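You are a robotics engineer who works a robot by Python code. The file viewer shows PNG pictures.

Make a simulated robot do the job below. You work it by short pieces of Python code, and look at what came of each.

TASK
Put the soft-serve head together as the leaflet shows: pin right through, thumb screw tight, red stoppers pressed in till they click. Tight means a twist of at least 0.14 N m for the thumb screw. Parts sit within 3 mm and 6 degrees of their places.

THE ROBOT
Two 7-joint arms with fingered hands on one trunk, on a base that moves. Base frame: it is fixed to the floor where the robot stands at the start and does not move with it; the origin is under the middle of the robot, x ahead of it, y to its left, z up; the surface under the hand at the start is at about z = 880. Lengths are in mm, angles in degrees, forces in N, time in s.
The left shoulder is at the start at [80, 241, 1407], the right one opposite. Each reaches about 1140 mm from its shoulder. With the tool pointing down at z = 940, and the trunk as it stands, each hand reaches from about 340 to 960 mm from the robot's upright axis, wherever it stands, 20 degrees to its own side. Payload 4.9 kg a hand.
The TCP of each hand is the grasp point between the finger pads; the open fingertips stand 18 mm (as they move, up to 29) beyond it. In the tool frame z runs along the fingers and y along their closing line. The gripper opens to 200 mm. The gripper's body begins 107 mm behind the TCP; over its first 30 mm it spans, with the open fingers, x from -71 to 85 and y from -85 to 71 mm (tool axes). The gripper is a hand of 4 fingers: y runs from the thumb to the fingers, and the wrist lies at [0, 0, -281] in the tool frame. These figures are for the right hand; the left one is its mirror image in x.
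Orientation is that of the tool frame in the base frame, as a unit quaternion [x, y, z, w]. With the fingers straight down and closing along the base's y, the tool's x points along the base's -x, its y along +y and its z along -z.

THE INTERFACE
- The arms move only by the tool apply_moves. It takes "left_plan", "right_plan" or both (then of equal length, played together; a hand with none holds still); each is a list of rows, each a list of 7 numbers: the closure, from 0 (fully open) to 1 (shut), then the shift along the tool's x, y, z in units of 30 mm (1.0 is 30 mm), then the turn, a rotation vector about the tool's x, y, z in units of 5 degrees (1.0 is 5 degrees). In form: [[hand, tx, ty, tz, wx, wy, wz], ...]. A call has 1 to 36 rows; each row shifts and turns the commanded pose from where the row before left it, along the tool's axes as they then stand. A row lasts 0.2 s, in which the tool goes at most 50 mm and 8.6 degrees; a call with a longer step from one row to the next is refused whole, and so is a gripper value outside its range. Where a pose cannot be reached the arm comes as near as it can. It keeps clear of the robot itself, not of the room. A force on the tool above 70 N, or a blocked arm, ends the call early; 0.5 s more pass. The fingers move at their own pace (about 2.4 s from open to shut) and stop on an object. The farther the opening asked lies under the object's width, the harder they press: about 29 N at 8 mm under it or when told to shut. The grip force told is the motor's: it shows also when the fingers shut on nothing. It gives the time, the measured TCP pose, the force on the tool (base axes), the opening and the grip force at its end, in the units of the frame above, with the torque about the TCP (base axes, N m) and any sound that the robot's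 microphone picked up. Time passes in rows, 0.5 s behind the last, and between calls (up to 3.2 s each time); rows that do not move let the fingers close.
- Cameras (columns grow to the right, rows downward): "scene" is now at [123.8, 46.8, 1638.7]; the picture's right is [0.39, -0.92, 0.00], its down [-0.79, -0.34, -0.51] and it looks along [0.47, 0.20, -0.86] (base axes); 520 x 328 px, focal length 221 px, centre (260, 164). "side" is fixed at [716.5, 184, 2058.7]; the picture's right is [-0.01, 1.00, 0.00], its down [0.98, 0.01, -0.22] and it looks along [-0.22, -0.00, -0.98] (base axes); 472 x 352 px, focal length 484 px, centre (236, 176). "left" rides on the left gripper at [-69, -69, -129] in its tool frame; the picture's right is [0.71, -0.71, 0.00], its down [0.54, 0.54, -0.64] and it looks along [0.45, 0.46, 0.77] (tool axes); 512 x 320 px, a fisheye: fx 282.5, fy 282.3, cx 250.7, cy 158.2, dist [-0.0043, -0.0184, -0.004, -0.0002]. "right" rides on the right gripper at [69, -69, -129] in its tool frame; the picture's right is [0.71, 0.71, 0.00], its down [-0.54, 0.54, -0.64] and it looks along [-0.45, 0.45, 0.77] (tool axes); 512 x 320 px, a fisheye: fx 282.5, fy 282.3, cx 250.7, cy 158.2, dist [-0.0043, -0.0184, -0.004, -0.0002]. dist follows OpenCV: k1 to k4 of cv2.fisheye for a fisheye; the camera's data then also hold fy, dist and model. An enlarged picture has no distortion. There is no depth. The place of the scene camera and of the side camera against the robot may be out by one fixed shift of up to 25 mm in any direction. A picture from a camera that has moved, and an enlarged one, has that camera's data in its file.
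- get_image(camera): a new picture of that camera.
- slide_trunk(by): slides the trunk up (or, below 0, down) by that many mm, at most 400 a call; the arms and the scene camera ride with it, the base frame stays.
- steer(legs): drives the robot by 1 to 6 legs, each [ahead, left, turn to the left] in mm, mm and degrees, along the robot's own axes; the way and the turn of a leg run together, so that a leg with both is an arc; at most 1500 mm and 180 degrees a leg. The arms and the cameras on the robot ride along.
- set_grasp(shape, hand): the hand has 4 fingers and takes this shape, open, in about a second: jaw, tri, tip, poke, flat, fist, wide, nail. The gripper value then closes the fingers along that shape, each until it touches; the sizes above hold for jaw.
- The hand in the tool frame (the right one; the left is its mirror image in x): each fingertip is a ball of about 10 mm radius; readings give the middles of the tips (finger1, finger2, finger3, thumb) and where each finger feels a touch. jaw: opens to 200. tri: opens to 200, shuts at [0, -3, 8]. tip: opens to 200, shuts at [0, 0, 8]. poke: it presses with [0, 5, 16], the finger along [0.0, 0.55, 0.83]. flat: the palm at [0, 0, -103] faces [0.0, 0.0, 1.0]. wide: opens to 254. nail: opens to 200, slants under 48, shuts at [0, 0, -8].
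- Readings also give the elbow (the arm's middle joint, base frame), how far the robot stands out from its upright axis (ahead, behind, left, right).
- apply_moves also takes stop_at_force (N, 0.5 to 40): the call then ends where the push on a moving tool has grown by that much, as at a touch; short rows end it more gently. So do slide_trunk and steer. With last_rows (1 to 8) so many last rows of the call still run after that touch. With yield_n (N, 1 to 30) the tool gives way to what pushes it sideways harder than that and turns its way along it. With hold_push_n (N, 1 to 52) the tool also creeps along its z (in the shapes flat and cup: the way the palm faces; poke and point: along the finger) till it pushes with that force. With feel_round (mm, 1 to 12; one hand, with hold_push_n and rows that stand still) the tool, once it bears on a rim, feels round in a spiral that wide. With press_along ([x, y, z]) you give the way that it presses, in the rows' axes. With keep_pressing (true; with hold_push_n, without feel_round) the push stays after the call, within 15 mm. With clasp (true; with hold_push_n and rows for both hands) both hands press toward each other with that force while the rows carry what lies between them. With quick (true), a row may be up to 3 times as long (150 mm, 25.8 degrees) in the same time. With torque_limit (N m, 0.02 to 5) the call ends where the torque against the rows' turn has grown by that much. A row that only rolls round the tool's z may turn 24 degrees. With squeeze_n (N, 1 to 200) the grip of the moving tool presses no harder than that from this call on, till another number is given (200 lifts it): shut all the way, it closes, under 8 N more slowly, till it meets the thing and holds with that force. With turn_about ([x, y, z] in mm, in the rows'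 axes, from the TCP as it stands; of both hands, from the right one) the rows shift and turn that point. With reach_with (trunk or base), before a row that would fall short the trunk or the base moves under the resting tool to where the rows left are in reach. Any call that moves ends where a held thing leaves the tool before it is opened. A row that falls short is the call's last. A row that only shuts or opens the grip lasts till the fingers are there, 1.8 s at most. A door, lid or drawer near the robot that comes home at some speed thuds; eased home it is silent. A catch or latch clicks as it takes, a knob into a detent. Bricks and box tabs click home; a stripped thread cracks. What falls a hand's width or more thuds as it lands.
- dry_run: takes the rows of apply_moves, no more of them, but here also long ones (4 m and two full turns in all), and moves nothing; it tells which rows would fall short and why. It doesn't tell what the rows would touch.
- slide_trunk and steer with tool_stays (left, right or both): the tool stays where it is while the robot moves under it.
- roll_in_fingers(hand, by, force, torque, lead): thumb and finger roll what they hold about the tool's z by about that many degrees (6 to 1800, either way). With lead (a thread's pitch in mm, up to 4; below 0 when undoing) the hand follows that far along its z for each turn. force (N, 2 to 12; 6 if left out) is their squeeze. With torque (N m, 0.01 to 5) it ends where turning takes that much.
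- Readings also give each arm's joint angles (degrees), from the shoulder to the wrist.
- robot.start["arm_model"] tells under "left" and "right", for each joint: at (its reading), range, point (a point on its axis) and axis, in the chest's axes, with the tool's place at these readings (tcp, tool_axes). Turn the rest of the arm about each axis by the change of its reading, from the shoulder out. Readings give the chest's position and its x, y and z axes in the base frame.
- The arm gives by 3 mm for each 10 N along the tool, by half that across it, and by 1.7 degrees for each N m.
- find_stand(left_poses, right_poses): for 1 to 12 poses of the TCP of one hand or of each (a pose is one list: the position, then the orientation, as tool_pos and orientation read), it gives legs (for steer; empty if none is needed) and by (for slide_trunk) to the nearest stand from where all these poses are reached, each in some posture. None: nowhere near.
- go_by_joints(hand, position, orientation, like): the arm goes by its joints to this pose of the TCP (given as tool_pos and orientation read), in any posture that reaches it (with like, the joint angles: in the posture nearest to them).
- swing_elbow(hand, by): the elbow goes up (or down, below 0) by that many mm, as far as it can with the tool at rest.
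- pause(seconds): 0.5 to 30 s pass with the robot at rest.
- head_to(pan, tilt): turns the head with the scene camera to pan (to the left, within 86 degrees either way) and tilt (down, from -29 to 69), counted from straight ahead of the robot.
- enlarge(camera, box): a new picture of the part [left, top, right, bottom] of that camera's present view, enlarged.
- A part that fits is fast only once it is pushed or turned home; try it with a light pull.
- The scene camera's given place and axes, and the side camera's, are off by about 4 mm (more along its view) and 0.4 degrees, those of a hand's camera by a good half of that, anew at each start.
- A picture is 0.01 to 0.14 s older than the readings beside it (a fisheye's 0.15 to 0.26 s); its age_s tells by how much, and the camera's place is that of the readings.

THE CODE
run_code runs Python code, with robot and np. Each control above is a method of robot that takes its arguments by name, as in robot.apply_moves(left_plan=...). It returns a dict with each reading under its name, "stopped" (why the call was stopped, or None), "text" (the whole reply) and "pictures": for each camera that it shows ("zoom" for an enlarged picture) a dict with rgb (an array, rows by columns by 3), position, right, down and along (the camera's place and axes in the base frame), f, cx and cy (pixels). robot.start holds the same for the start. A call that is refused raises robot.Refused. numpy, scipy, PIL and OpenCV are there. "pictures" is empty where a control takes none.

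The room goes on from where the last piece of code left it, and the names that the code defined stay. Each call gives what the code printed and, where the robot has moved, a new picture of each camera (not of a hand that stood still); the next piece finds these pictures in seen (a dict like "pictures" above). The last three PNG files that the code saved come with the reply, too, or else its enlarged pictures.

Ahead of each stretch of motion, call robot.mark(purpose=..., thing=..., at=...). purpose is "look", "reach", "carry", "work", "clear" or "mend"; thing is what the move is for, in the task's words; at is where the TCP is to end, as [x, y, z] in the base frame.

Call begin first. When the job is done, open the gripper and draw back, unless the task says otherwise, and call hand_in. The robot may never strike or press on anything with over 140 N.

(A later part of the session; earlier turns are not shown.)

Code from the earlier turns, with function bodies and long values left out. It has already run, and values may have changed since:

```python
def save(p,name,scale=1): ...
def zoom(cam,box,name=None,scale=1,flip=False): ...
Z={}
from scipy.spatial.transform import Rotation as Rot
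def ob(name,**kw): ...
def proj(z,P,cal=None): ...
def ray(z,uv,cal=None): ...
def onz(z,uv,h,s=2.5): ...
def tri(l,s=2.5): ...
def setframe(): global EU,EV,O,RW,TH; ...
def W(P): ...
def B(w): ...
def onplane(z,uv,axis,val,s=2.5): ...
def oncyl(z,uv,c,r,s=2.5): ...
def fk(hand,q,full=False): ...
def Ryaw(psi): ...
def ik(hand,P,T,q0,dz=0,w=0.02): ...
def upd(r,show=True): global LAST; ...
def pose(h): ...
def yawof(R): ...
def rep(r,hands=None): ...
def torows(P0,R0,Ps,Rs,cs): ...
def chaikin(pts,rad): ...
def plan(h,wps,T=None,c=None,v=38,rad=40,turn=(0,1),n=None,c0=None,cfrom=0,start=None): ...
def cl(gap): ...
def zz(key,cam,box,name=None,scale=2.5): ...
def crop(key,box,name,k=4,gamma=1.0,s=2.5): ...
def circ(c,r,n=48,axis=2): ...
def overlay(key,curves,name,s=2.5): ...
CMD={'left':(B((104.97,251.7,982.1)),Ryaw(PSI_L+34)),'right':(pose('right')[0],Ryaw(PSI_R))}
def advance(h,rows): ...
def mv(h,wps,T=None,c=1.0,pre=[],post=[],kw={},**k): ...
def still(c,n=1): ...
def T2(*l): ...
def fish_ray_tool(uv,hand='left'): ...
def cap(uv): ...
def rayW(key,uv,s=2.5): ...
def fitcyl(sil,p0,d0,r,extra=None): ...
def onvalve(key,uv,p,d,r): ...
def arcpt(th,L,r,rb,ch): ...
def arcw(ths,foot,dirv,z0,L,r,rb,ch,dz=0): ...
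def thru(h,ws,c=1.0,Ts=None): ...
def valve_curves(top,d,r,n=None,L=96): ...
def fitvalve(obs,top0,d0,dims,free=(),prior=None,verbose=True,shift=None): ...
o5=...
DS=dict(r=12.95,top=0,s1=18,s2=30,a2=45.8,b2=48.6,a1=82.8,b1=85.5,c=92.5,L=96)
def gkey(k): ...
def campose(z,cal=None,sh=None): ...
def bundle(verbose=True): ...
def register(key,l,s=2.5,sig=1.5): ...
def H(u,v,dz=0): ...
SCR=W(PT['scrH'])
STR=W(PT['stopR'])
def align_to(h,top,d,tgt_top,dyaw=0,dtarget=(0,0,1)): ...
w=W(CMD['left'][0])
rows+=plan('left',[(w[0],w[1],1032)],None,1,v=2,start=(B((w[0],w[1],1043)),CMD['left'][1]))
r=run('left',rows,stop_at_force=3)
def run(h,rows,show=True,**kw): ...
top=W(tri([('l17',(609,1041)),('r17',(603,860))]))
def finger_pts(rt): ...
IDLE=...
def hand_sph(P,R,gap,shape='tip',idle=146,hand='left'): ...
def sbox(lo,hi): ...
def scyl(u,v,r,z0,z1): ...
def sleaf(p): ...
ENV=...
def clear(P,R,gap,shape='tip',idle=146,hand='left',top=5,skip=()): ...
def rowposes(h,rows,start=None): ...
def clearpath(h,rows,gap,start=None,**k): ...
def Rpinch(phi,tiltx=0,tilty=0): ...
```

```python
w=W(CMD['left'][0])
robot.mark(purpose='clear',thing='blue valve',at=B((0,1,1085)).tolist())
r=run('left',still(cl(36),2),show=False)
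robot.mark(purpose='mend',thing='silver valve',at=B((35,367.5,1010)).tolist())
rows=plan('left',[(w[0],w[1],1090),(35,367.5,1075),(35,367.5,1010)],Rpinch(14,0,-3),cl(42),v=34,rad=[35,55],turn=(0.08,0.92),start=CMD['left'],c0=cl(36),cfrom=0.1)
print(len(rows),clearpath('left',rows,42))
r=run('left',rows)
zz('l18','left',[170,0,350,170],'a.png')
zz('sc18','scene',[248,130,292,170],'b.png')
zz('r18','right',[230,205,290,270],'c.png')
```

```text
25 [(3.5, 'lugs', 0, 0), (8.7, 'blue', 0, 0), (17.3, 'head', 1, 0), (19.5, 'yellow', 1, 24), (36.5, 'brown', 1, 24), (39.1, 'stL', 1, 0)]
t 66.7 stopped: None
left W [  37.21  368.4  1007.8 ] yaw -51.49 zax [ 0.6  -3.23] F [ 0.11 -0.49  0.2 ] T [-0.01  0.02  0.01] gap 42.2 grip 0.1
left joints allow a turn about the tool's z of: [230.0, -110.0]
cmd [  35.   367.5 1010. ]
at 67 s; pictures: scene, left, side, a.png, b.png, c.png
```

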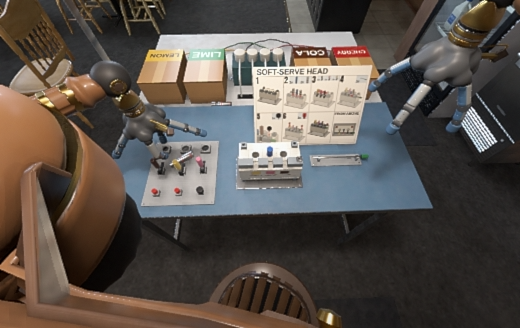

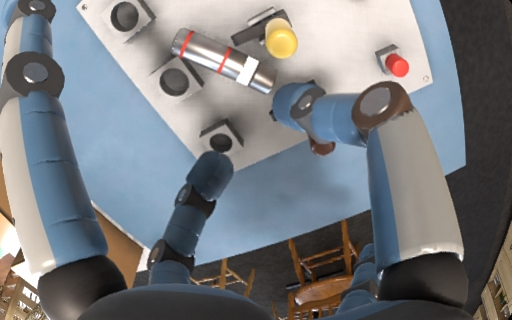

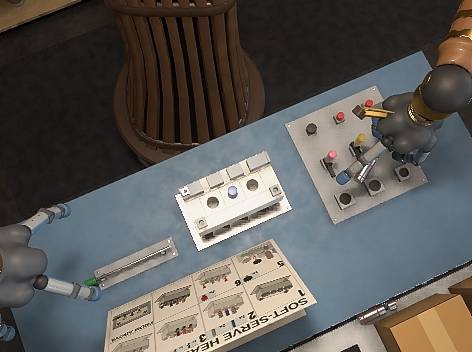

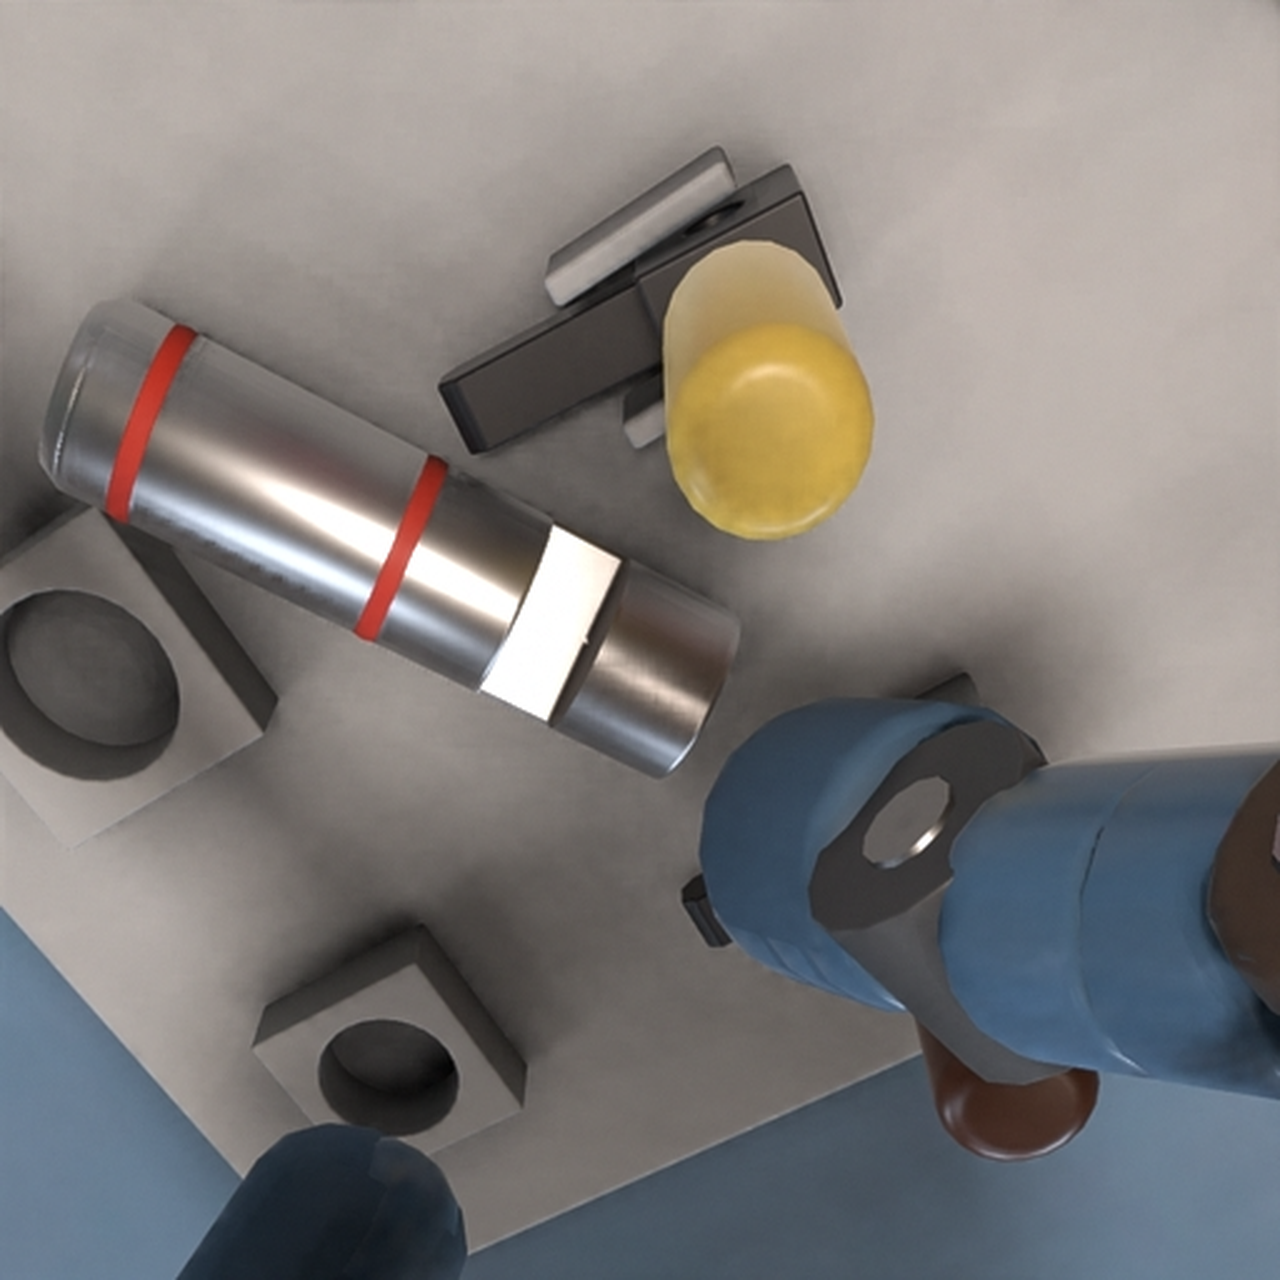

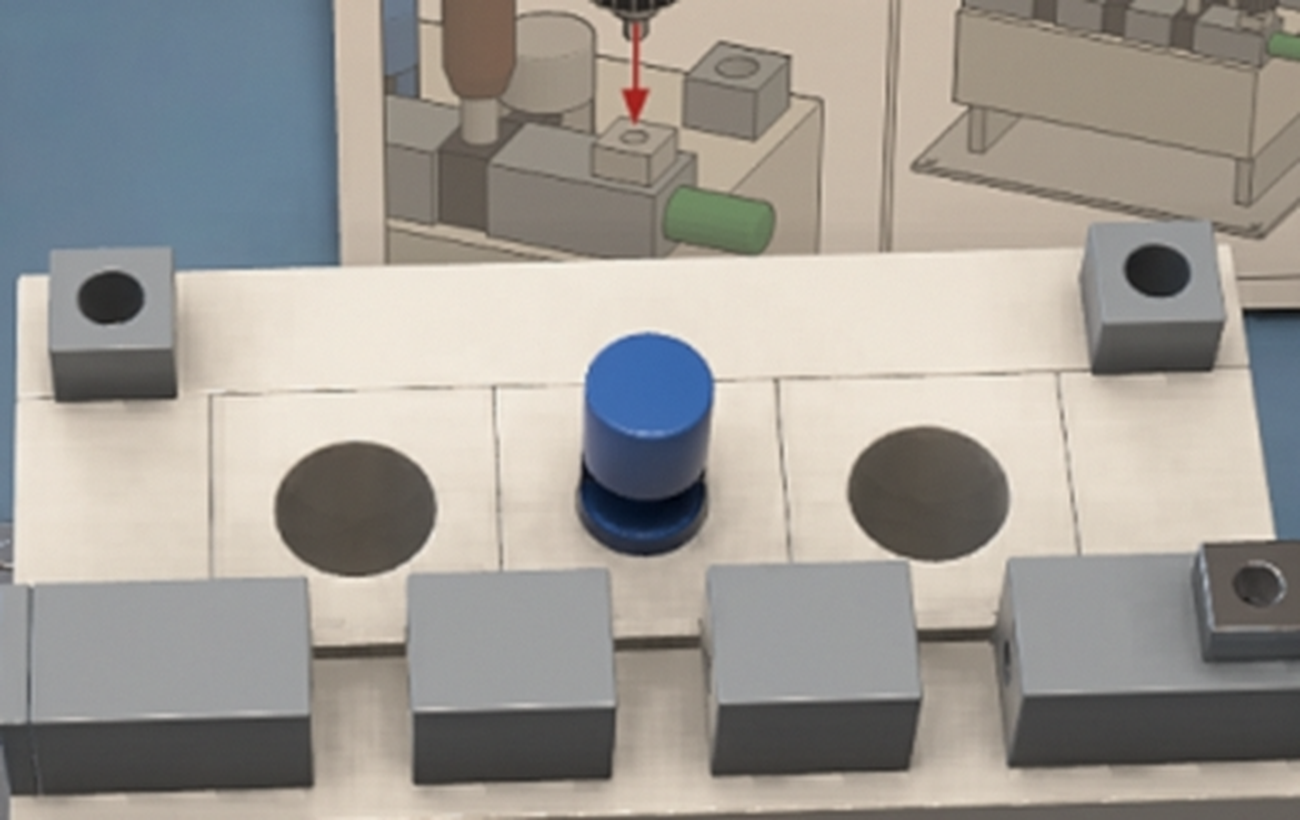

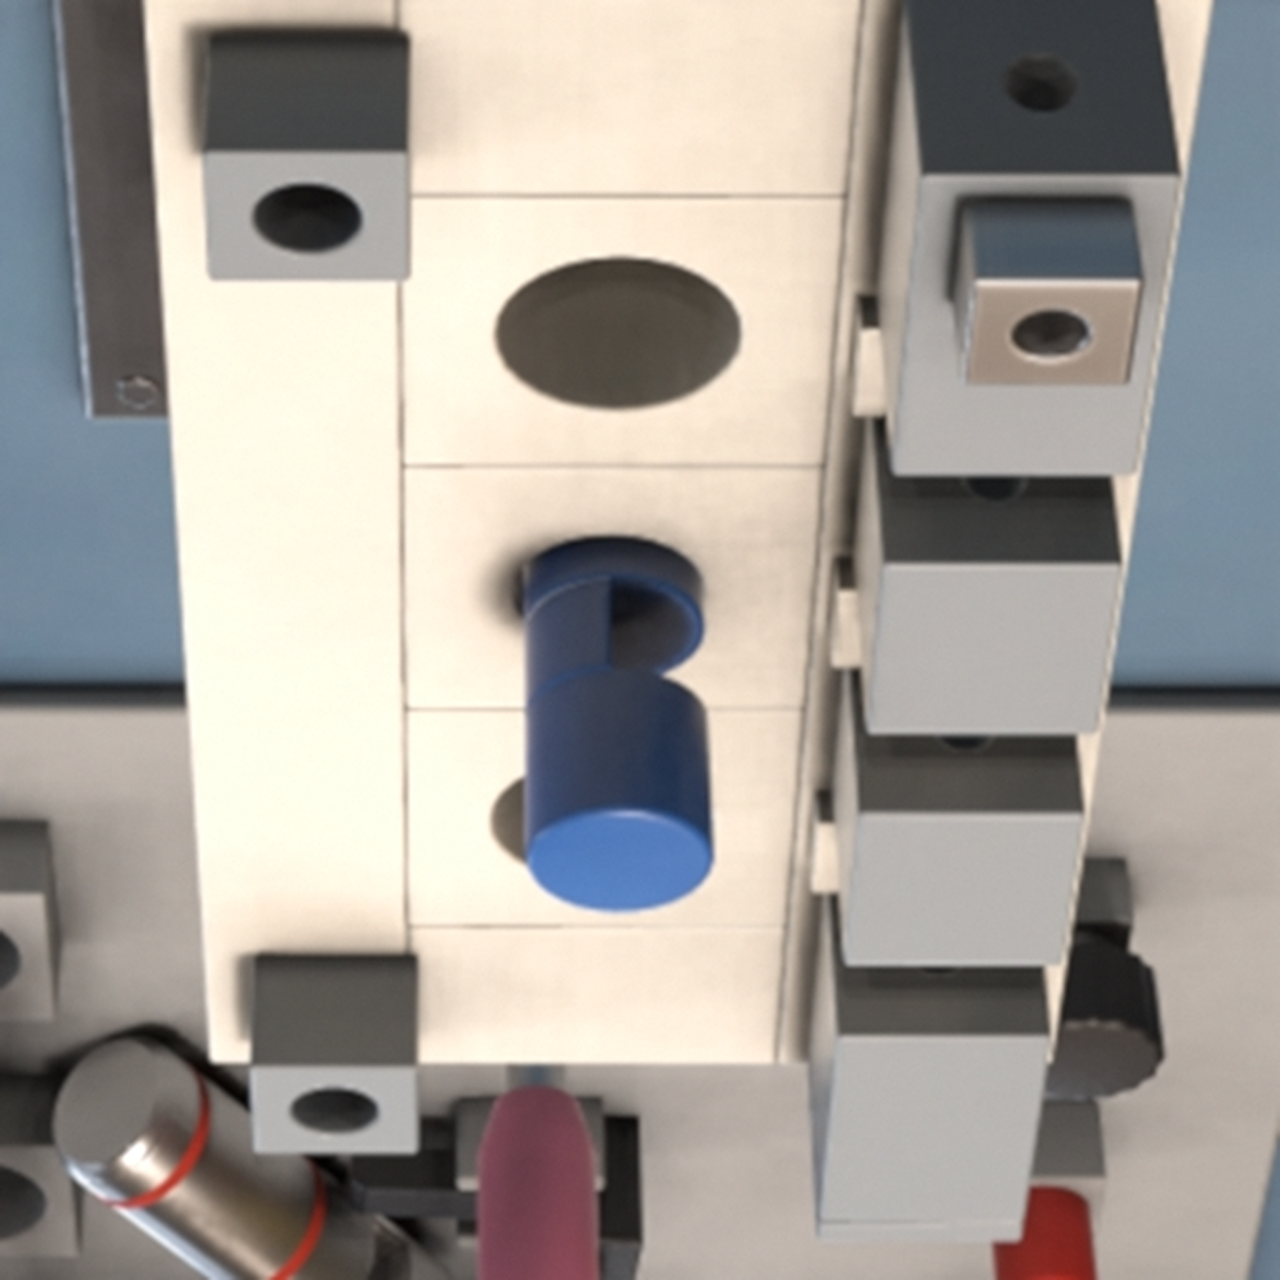

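```python
def tcpcam(key,hand='left'):
    return W(campose(Z[key])[0]-pose(hand)[1]@np.array([-69 if hand=='left' else 69,-69,-129.]))
def tcpraw(key,hand='left'):
    return W(Z[key]['position']-pose(hand)[1]@np.array([-69 if hand=='left' else 69,-69,-129.]))
o={'l18':dict(sil=[(160,317),(300,390),(500,497),(680,587),(80,500),(250,582),(440,670),(610,752)],top=[(718,695),(735,650),(690,748)],s1=[(595,655),(615,610),(572,700)],s2=[(520,605),(540,560),(498,655)],a2=[(413,555),(432,505),(392,605)],b2=[(393,545),(412,495),(373,595)],a1=[(150,430),(170,380),(135,480)],b1=[(126,425),(146,372),(112,475)])}
top,d,_=fitvalve(o,(28,380,900.2),(-0.53,0.85,0),DS,prior=lambda t,d:[(t[2]-900.2)/0.05,d[2]/0.0005])
print('tcp',tcpraw('l18'),W(pose('left')[0]))
print('yellow',onplane(Z['l18'],(772,431),2,977),'skM',onplane(Z['l18'],(95,507),2,901.3),onplane(Z['l18'],(263,735),2,901.3),'skB',onplane(Z['l18'],(415,962),2,901.3))
```

```text
rms 0.31614835573334427 top [ 28.26 378.53 900.16] d [-54.32  83.96   0.01] {} shifts []
tcp [  37.63  367.55 1008.12] [  37.21  368.4  1007.8 ]
yellow [ -2.72 331.53 977.  ] skM [ 86.96 312.32 901.3 ] [ 86.87 350.71 901.3 ] skB [ 88.94 394.51 901.3 ]
at 67 s; pictures: none, as the robot has not moved
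```

```python
r=mv('left',[(34.5,367.5,935)],None,cl(42),v=18)
e=W(pose('left')[0])-W(CMD['left'][0]);print('err',e)
r=mv('left',[np.array([35.3,367.6,908.5])-0.7*e],None,cl(42),v=5,kw=dict(stop_at_force=3))
zz('l19','left',[150,20,340,200],'a.png')
print(tcpraw('l19'))
```

```text
t 68.3 stopped: None
left W [ 35.97 365.67 933.4 ] yaw -51.44 zax [ 0.61 -3.06] F [ 1.13  0.8  -0.1 ] T [-0.02 -0.04  0.  ] gap 42.2 grip 0.0
left joints allow a turn about the tool's z of: [250.0, -110.0]
cmd [ 34.5 367.5 935. ]
err [ 1.47 -1.83 -1.6 ]
t 70.1 stopped: None
left W [ 37.08 368.35 908.2 ] yaw -51.44 zax [ 0.61 -3.06] F [-0.36 -0.06  0.3 ] T [-0.   -0.01 -0.02] gap 42.2 grip 0.2
left joints allow a turn about the tool's z of: [250.0, -110.0]
cmd [ 34.27 368.88 909.62]
[ 35.67 366.88 909.85]
at 70 s; pictures: scene, left, side, a.png
```

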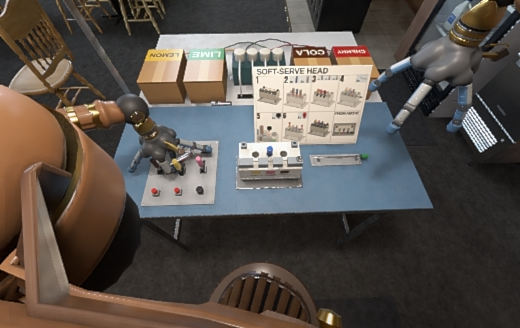

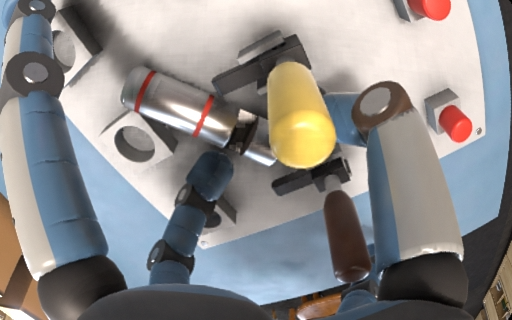

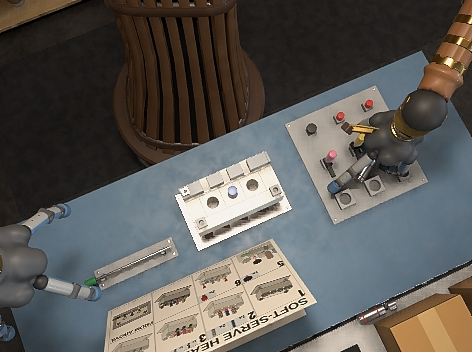

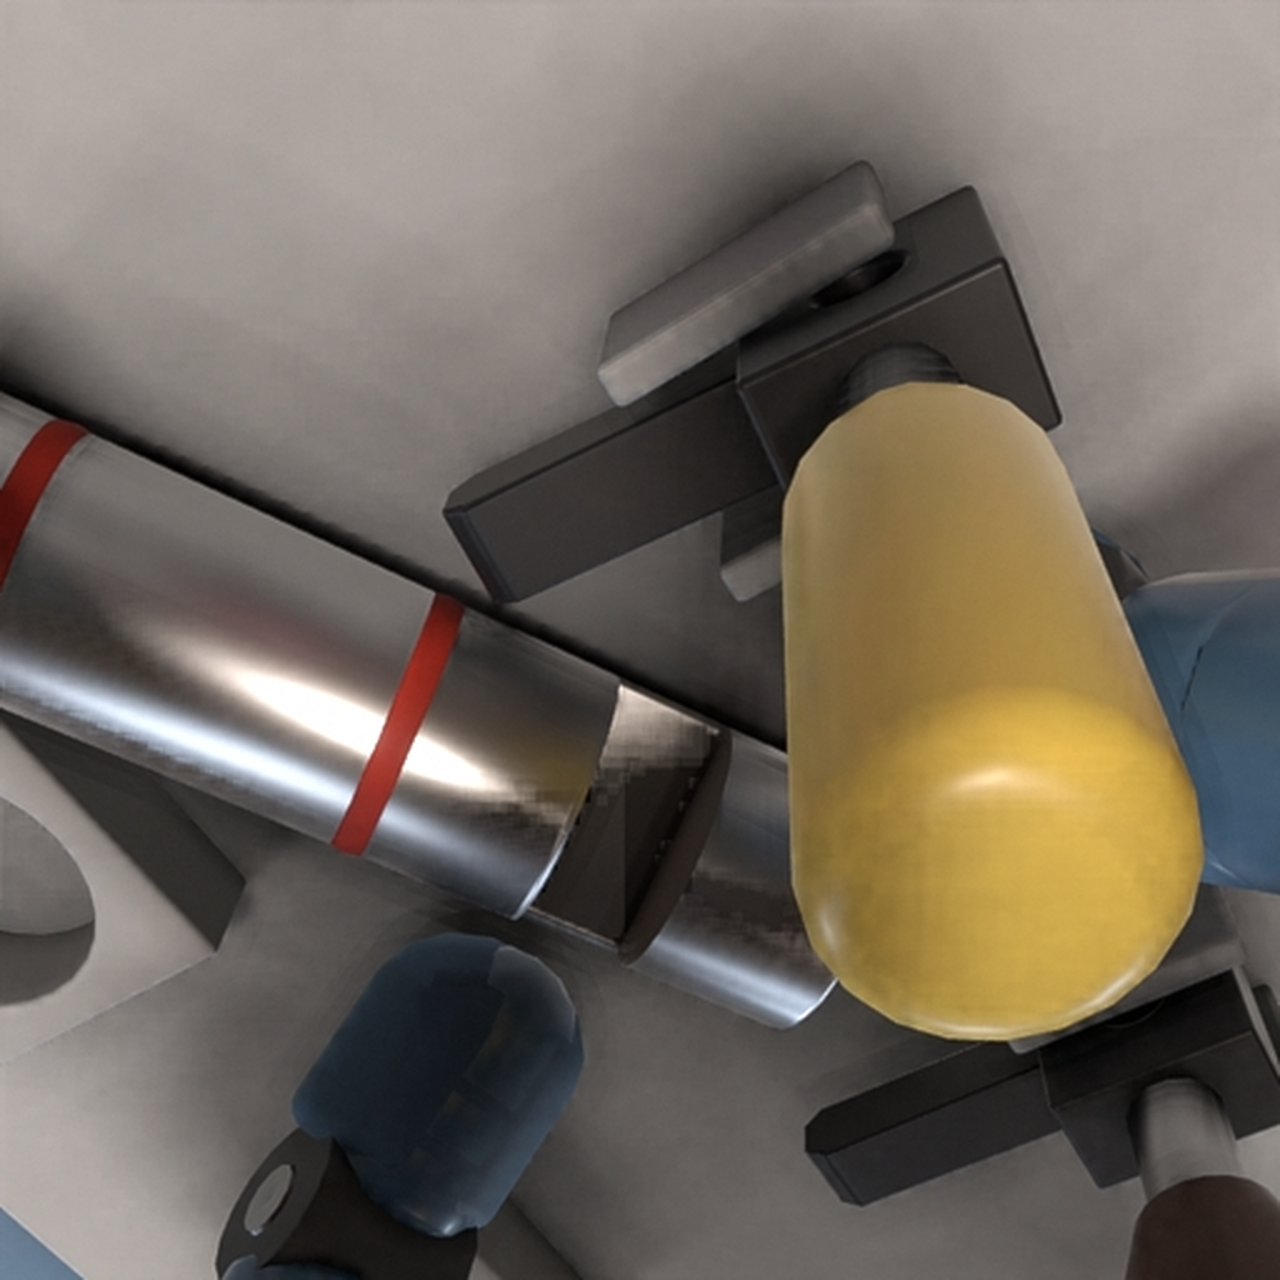

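```python
rows=plan('left',[(43,372.5,909.3),(50.3,381.5,909.3)],Rpinch(20,0,-3),cl(35),v=4,rad=8,start=CMD['left'])
print(len(rows),clearpath('left',rows,38))
r=run('left',rows+still(cl(35),2),stop_at_force=6)
zz('l20','left',[110,30,340,200],'a.png')
zz('sc20','scene',[150,135,200,175],'b.png')
print(tcpraw('l20'))
```

```text
7 [(-1.2, 'skB', 0, 6), (3.0, 'plate', 0, 3), (6.5, 'yellow', 1, 0), (6.5, 'yellowT', 1, 0), (7.3, 'table', 0, 3), (15.6, 'yellowT2', 1, 0)]
t 72.3 stopped: None
left W [ 51.27 379.47 908.5 ] yaw -45.95 zax [ 0.84 -3.12] F [-1.75 -1.18  0.9 ] T [-0.02 -0.05 -0.09] gap 35.2 grip 0.0
left_mean force: [-0.2, -1.91, 0.83]
left_touch: [-, [2.0, 38.1, 7.6], -, -]
right_mean force: [0.02, 0.11, -0.02]
left joints allow a turn about the tool's z of: [250.0, -110.0]
cmd [ 50.3 381.5 909.3]
[ 51.6  378.73 909.72]
at 72 s; pictures: scene, left, side, a.png, b.png
```

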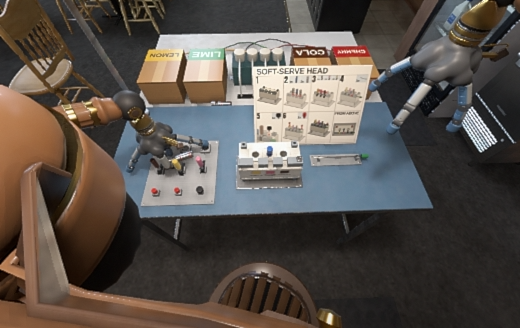

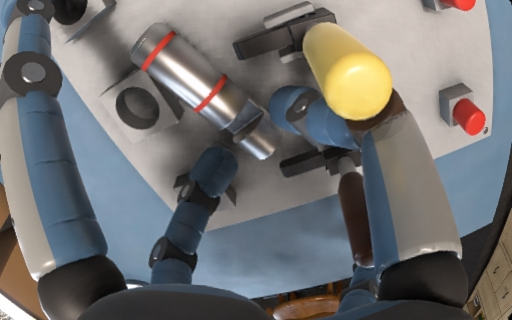

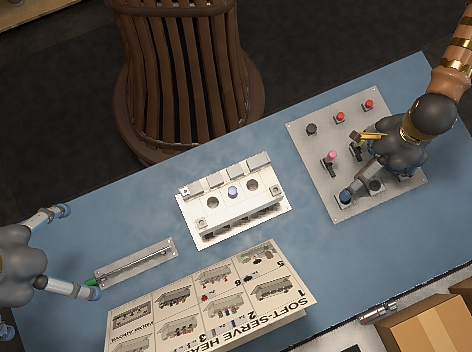

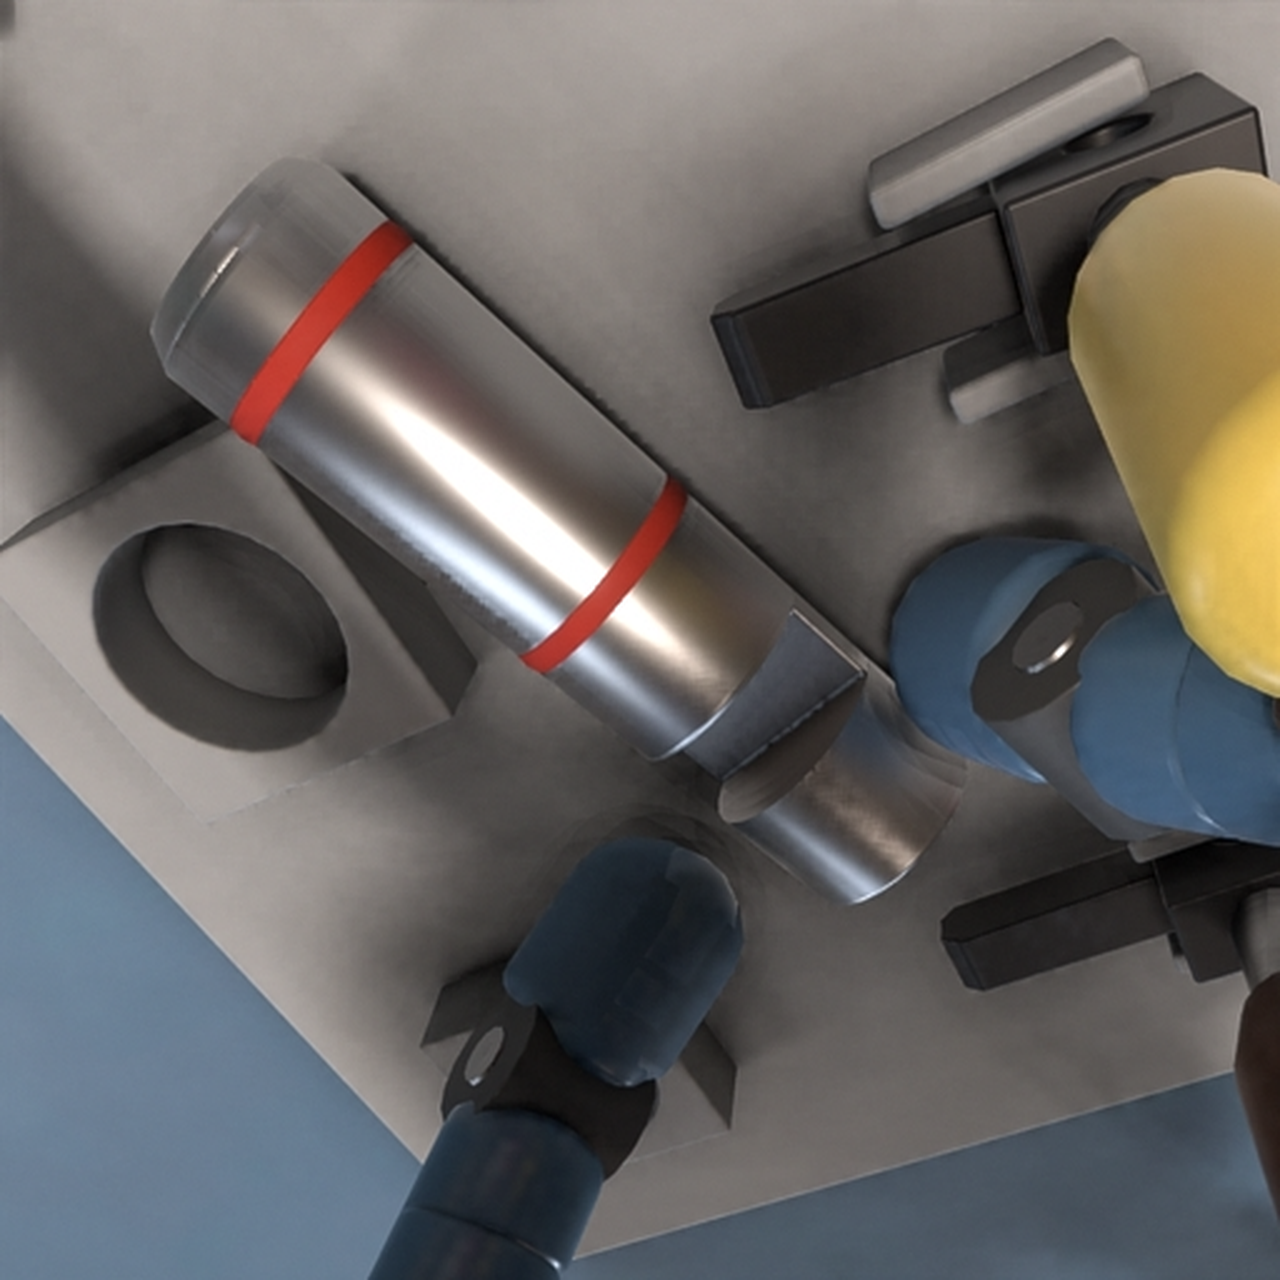

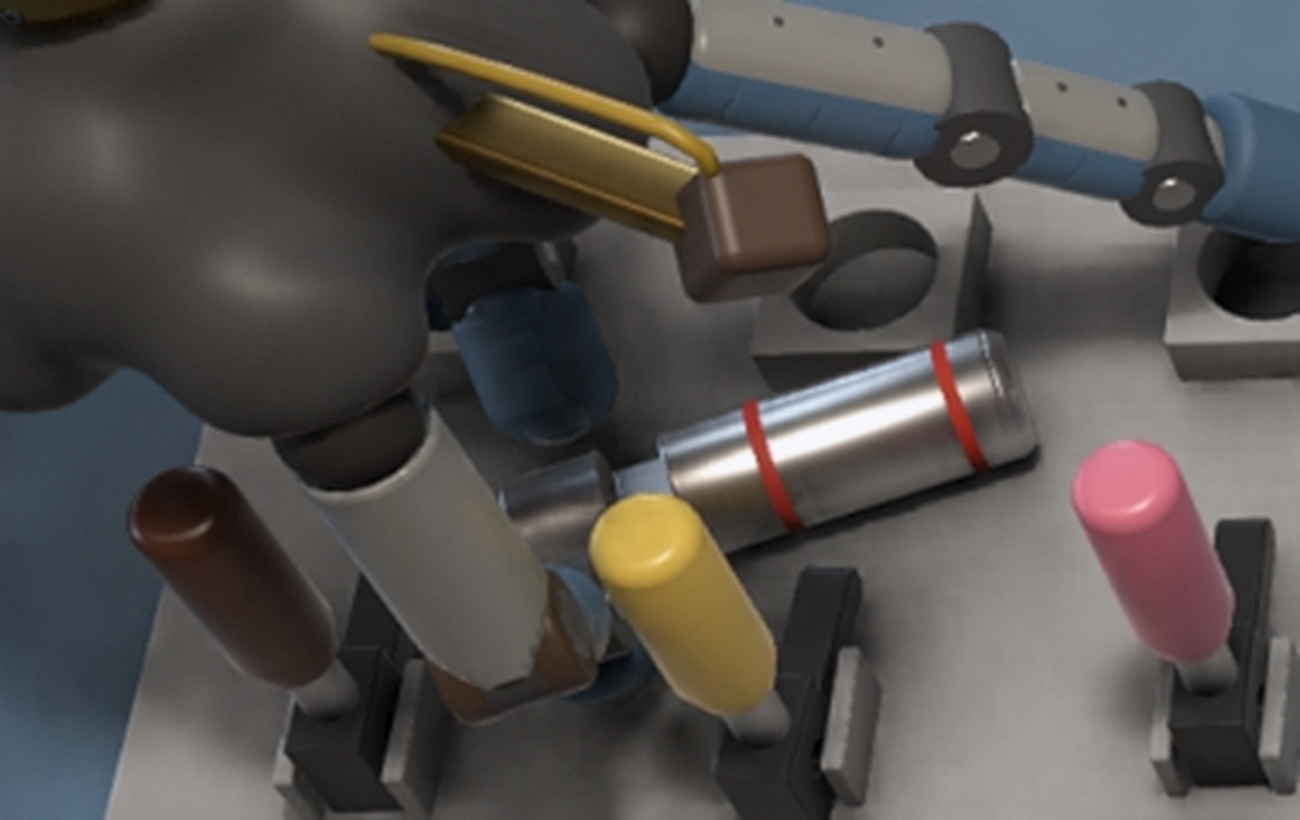

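```python
o={'l20':dict(sil=[(360,192),(520,342),(740,557),(880,675),(190,393),(380,540),(600,722),(800,875)],top=[(905,872),(945,822),(870,898)],s1=[(800,780),(838,735),(760,812)],s2=[(735,697),(770,650),(690,740)],a2=[(620,602),(660,553),(570,650)],b2=[(600,583),(640,533),(550,632)],a1=[(325,340),(370,287),(285,397)],b1=[(302,320),(347,266),(262,377)])}
top,d,_=fitvalve(o,(45,388,900.2),(-0.35,0.93,0),DS,prior=lambda t,d:[(t[2]-900.2)/0.05,d[2]/0.0005])
print(np.degrees(np.arctan2(d[1],d[0])),'pinch tgt',top-11.5*d,'tcp',tcpcam('l20'),tcpraw('l20'))
print('skM',onplane(Z['l20'],(452,715),2,901.3),'notch',onvalve('l20',(795,610),top,d,12.95))
```

```text
rms 0.36253560360192205 top [ 45.56 387.38 900.25] d [-34.76  93.77  -0.  ] {} shifts []
110.33753780014801 pinch tgt [ 49.56 376.6  900.25] tcp [ 52.72 377.58 910.56] [ 51.6  378.73 909.72]
skM [ 87.78 350.87 901.3 ] notch (np.float64(-29.107454281876798), array([-12.1 ,  -4.49,   1.07]))
at 72 s; pictures: none, as the robot has not moved
```

```python
w=W(CMD['left'][0])+[-2.4,-1.9,-1.3]
r=mv('left',[w],None,cl(35),n=2,post=still(1,2),kw=dict(squeeze_n=4))
print(r['left_fingertips'])
zz('l21','left',[110,30,340,200],'a.png',2)
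```

```text
t 74.4 stopped: None
left W [ 48.53 378.29 905.9 ] yaw -45.95 zax [ 0.92 -3.2 ] F [-0.11  0.49 -0.8 ] T [ 0.03  0.01 -0.03] gap 21.8 grip 4.3
left_mean force: [-0.24, 0.07, -0.19]
left_touch: [-, [0.0, 12.8, 7.6], -, [0.2, -12.9, 7.8]]
right_mean force: [-0.01, 0.16, 0.41]
left joints allow a turn about the tool's z of: [250.0, -110.0]
cmd [ 47.9 379.6 908. ]
[[-131.9, 0.0, -2.7], [-0.6, 20.4, 8.1], [131.1, 0.2, -2.3], [0.3, -20.0, 8.5]]
at 74 s; pictures: scene, left, side, a.png
```

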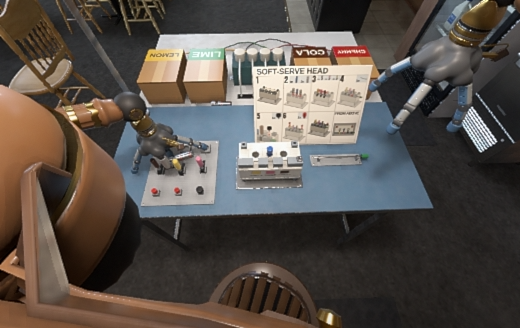

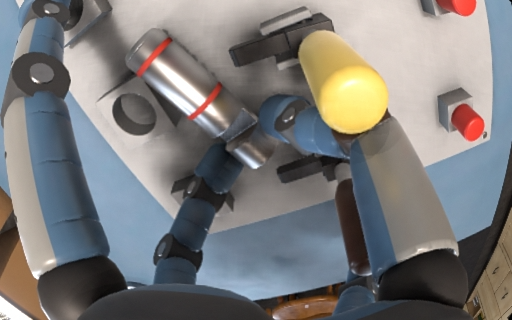

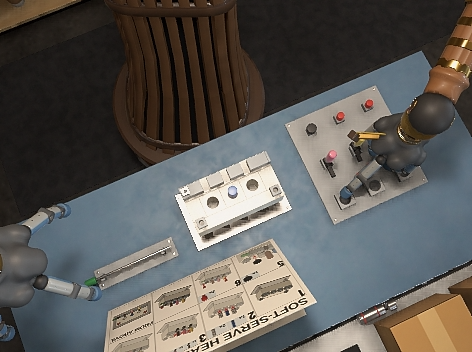

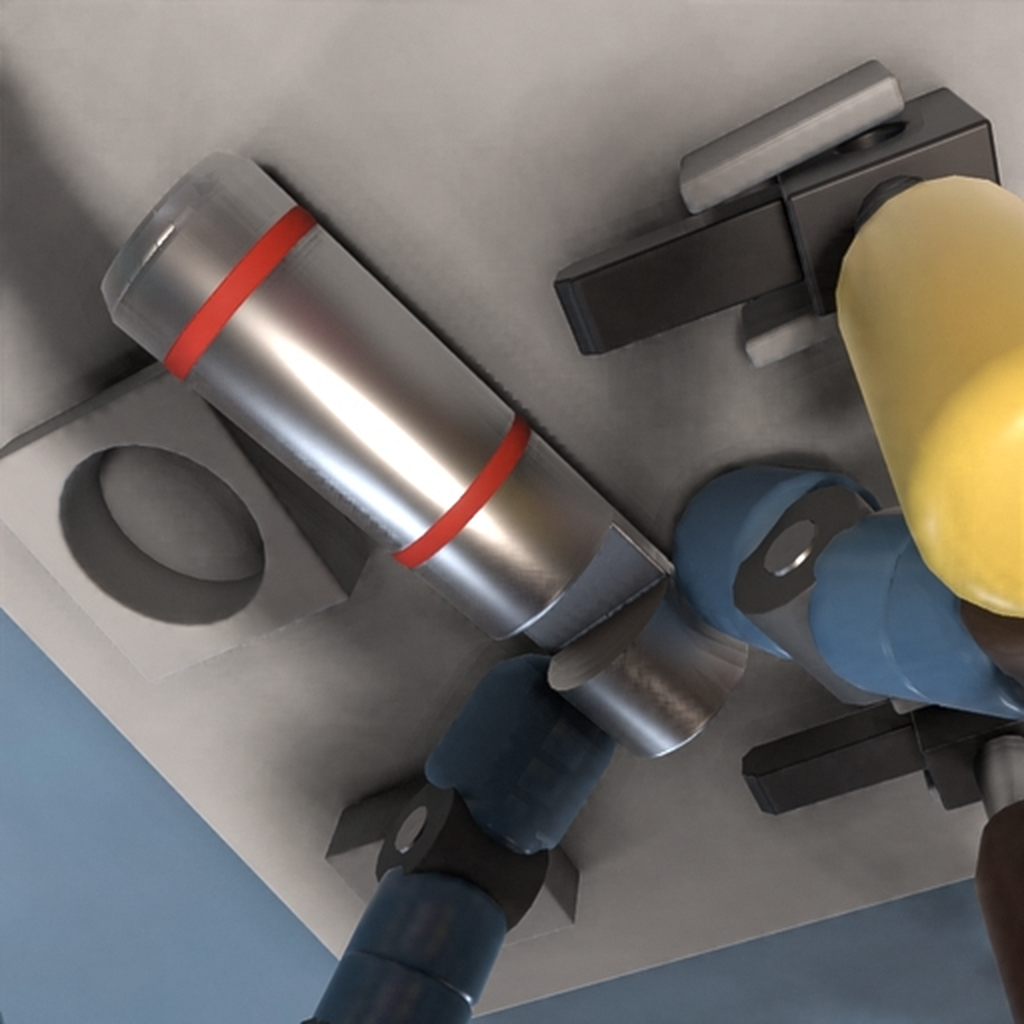

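```python
w=W(CMD['left'][0])
rows=plan('left',[(w[0]+2,w[1],978)],Rpinch(20,0,0),1,v=6.5,start=CMD['left'])
print(len(rows),clearpath('left',rows,24,idle=130))
r=run('left',rows+still(1,3))
print(r['left_fingertips'])
zz('l22','left',[150,20,330,200],'a.png')
zz('sc22','scene',[150,125,210,170],'b.png')
```

```text
14 [(3.3, 'plate', 0, 0), (5.2, 'skR', 3, 0), (6.9, 'yellow', 1, 4), (7.0, 'skB', 0, 0), (7.6, 'table', 0, 0), (15.5, 'yellowT', 1, 0)]
t 77.9 stopped: None
left W [ 52.29 378.34 977.3 ] yaw -45.65 zax [-0.01 -0.16] F [ 0.29  0.64 -0.3 ] T [-0.    0.02  0.  ] gap 21.8 grip 4.8
left_mean force: [-0.18, 0.01, -1.2]
left_touch: [-, [-0.3, 12.8, 8.1], -, [-0.9, -11.9, 8.1]]
right_mean force: [0.13, 0.26, -0.31]
left joints allow a turn about the tool's z of: [240.0, -110.0]
cmd [ 49.9 379.6 978. ]
[[-125.9, 0.2, 1.0], [-0.6, 20.4, 8.1], [126.4, 0.0, 0.8], [0.3, -20.0, 8.5]]
at 78 s; pictures: scene, left, side, a.png, b.png
```

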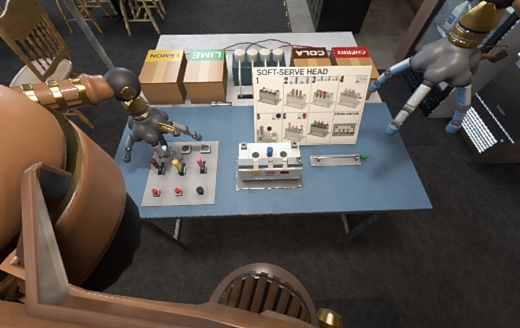

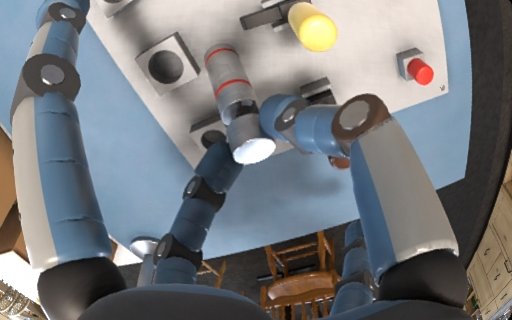

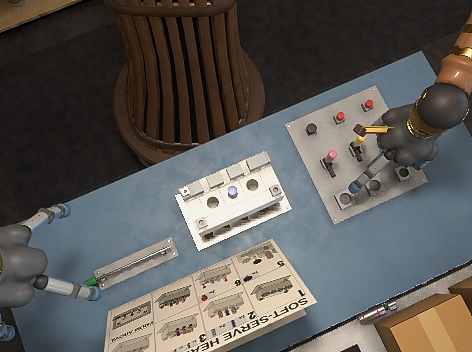

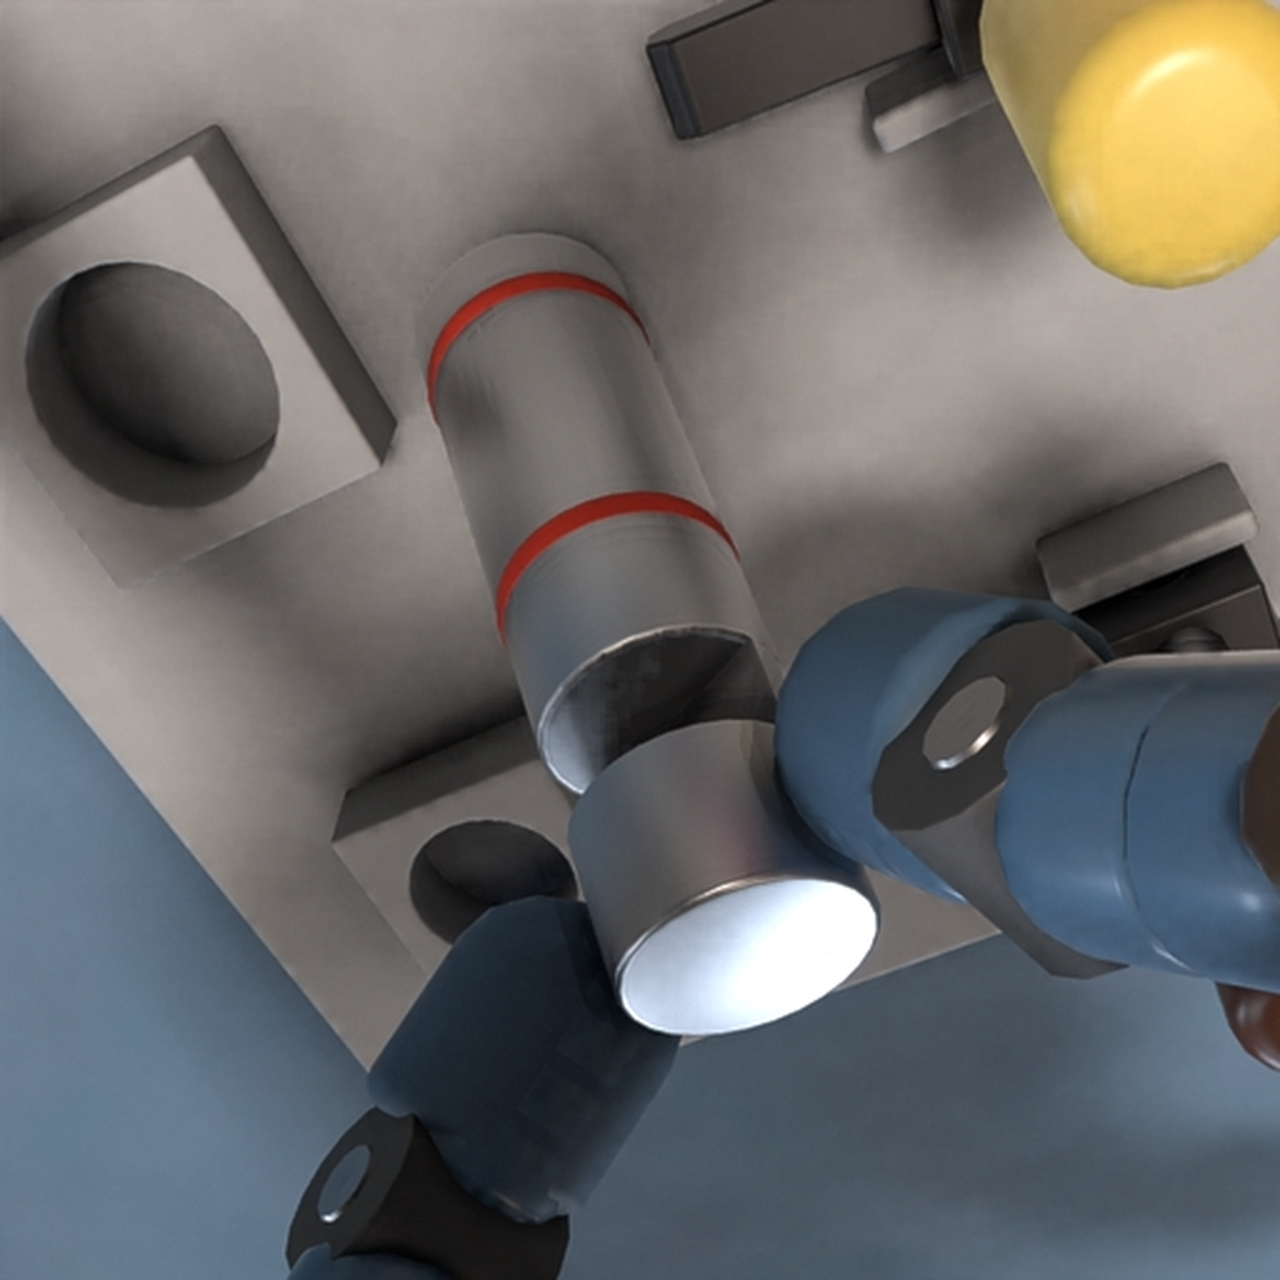

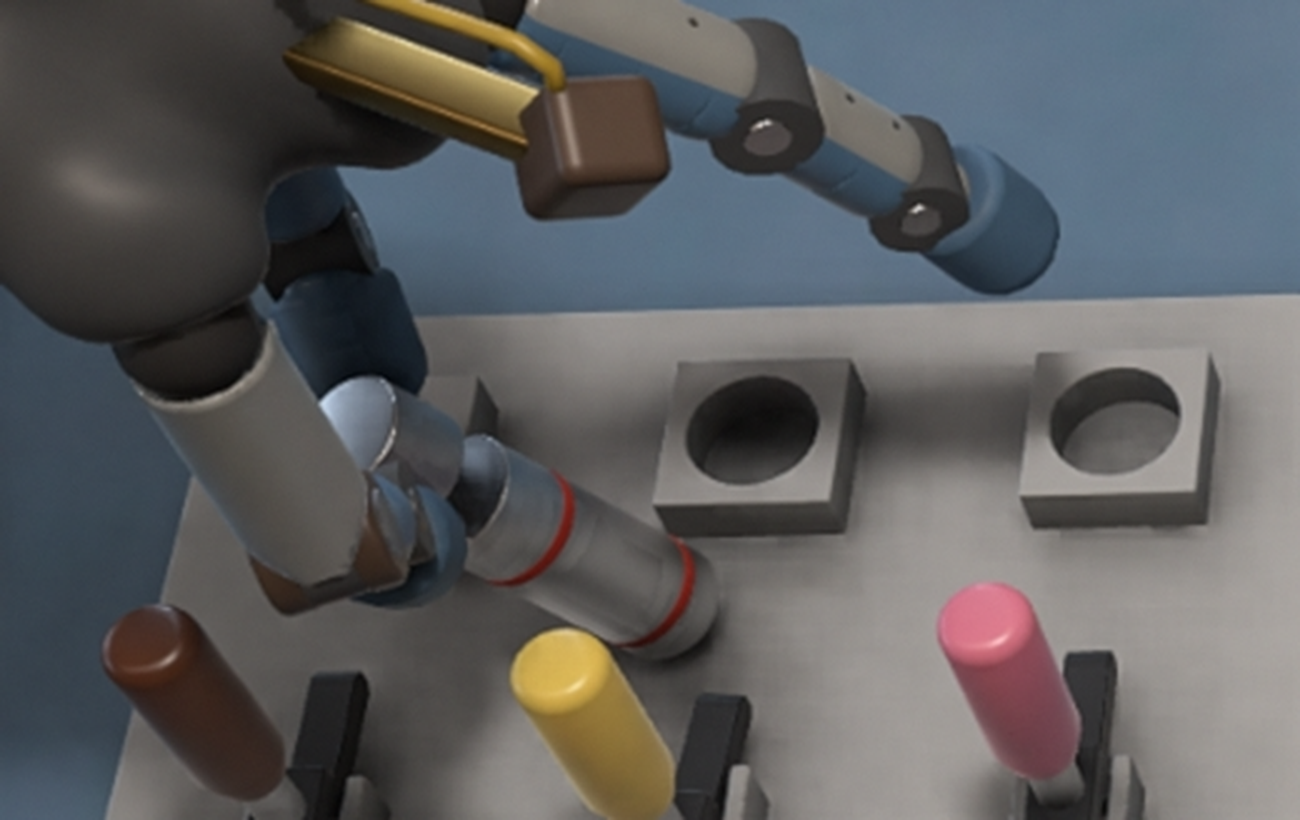

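```python
def inhand(top,d,key):
    pin_=W(campose(Z[key])[0]-pose('left')[1]@[-69,-69,-137])
    off=(pin_-top)-((pin_-top)@d)*d
    print('elev %.1f'%np.degrees(np.arcsin(d[2])),'bottom',top-96*d,'depth %.1f'%((top-pin_)@d),'off(tool)',pose('left')[1].T@RW@off,'d(tool)',pose('left')[1].T@RW@d*57.3)
o={'l22':dict(sil=[(450,470),(520,695),(590,915),(665,375),(755,600),(770,660)],top=[(740,882),(660,925),(617,985),(680,1035),(790,1010),(878,925),(820,877)],s1=[(720,720),(650,740),(595,778)],s2=[(690,627),(620,640),(565,685),(540,735)],b2=[(630,491),(560,516),(700,507)],a2=[(630,512),(560,539),(700,526)],b1=[(545,271),(480,293),(605,285)],a1=[(545,289),(480,312),(605,302)])}
top,d,_=fitvalve(o,(50,385,980),(-0.15,0.45,0.87),DS);inhand(top,d,'l22')
w=W(CMD['left'][0])
r=mv('left',[(w[0]+4,w[1],996)],None,1,v=6,pre=still(1,3),post=still(1,8),kw=dict(squeeze_n=12))
print(r['left_fingertips'])
zz('l23','left',[150,20,330,200],'a.png')
```

```text
rms 0.2759239985673652 top [ 54.19 382.17 978.84] d [-12.54  40.3   90.66] {} shifts []
elev 65.0 bottom [ 66.23 343.48 891.81] depth 10.0 off(tool) [-1.47 -1.69 -0.71] d(tool) [ 24.02   1.03 -52.01]
t 81.0 stopped: None
left W [ 56.41 378.22 992.8 ] yaw -45.65 zax [-0.01 -0.16] F [ 0.43  0.46 -1.5 ] T [ 0.02 -0.02  0.01] gap 22.6 grip 12.2
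left_mean force: [-0.1, -0.15, -1.32]
left_touch: [-, [-0.6, 12.8, 8.2], -, [0.1, -12.2, 7.6]]
right_mean force: [0.03, -0.1, 0.01]
left joints allow a turn about the tool's z of: [240.0, -110.0]
cmd [ 53.9 379.6 996. ]
[[-116.1, -0.4, 5.6], [0.2, 20.1, 8.0], [117.2, 0.0, 5.3], [0.8, -18.9, 6.4]]
at 81 s; pictures: scene, left, side, a.png
```

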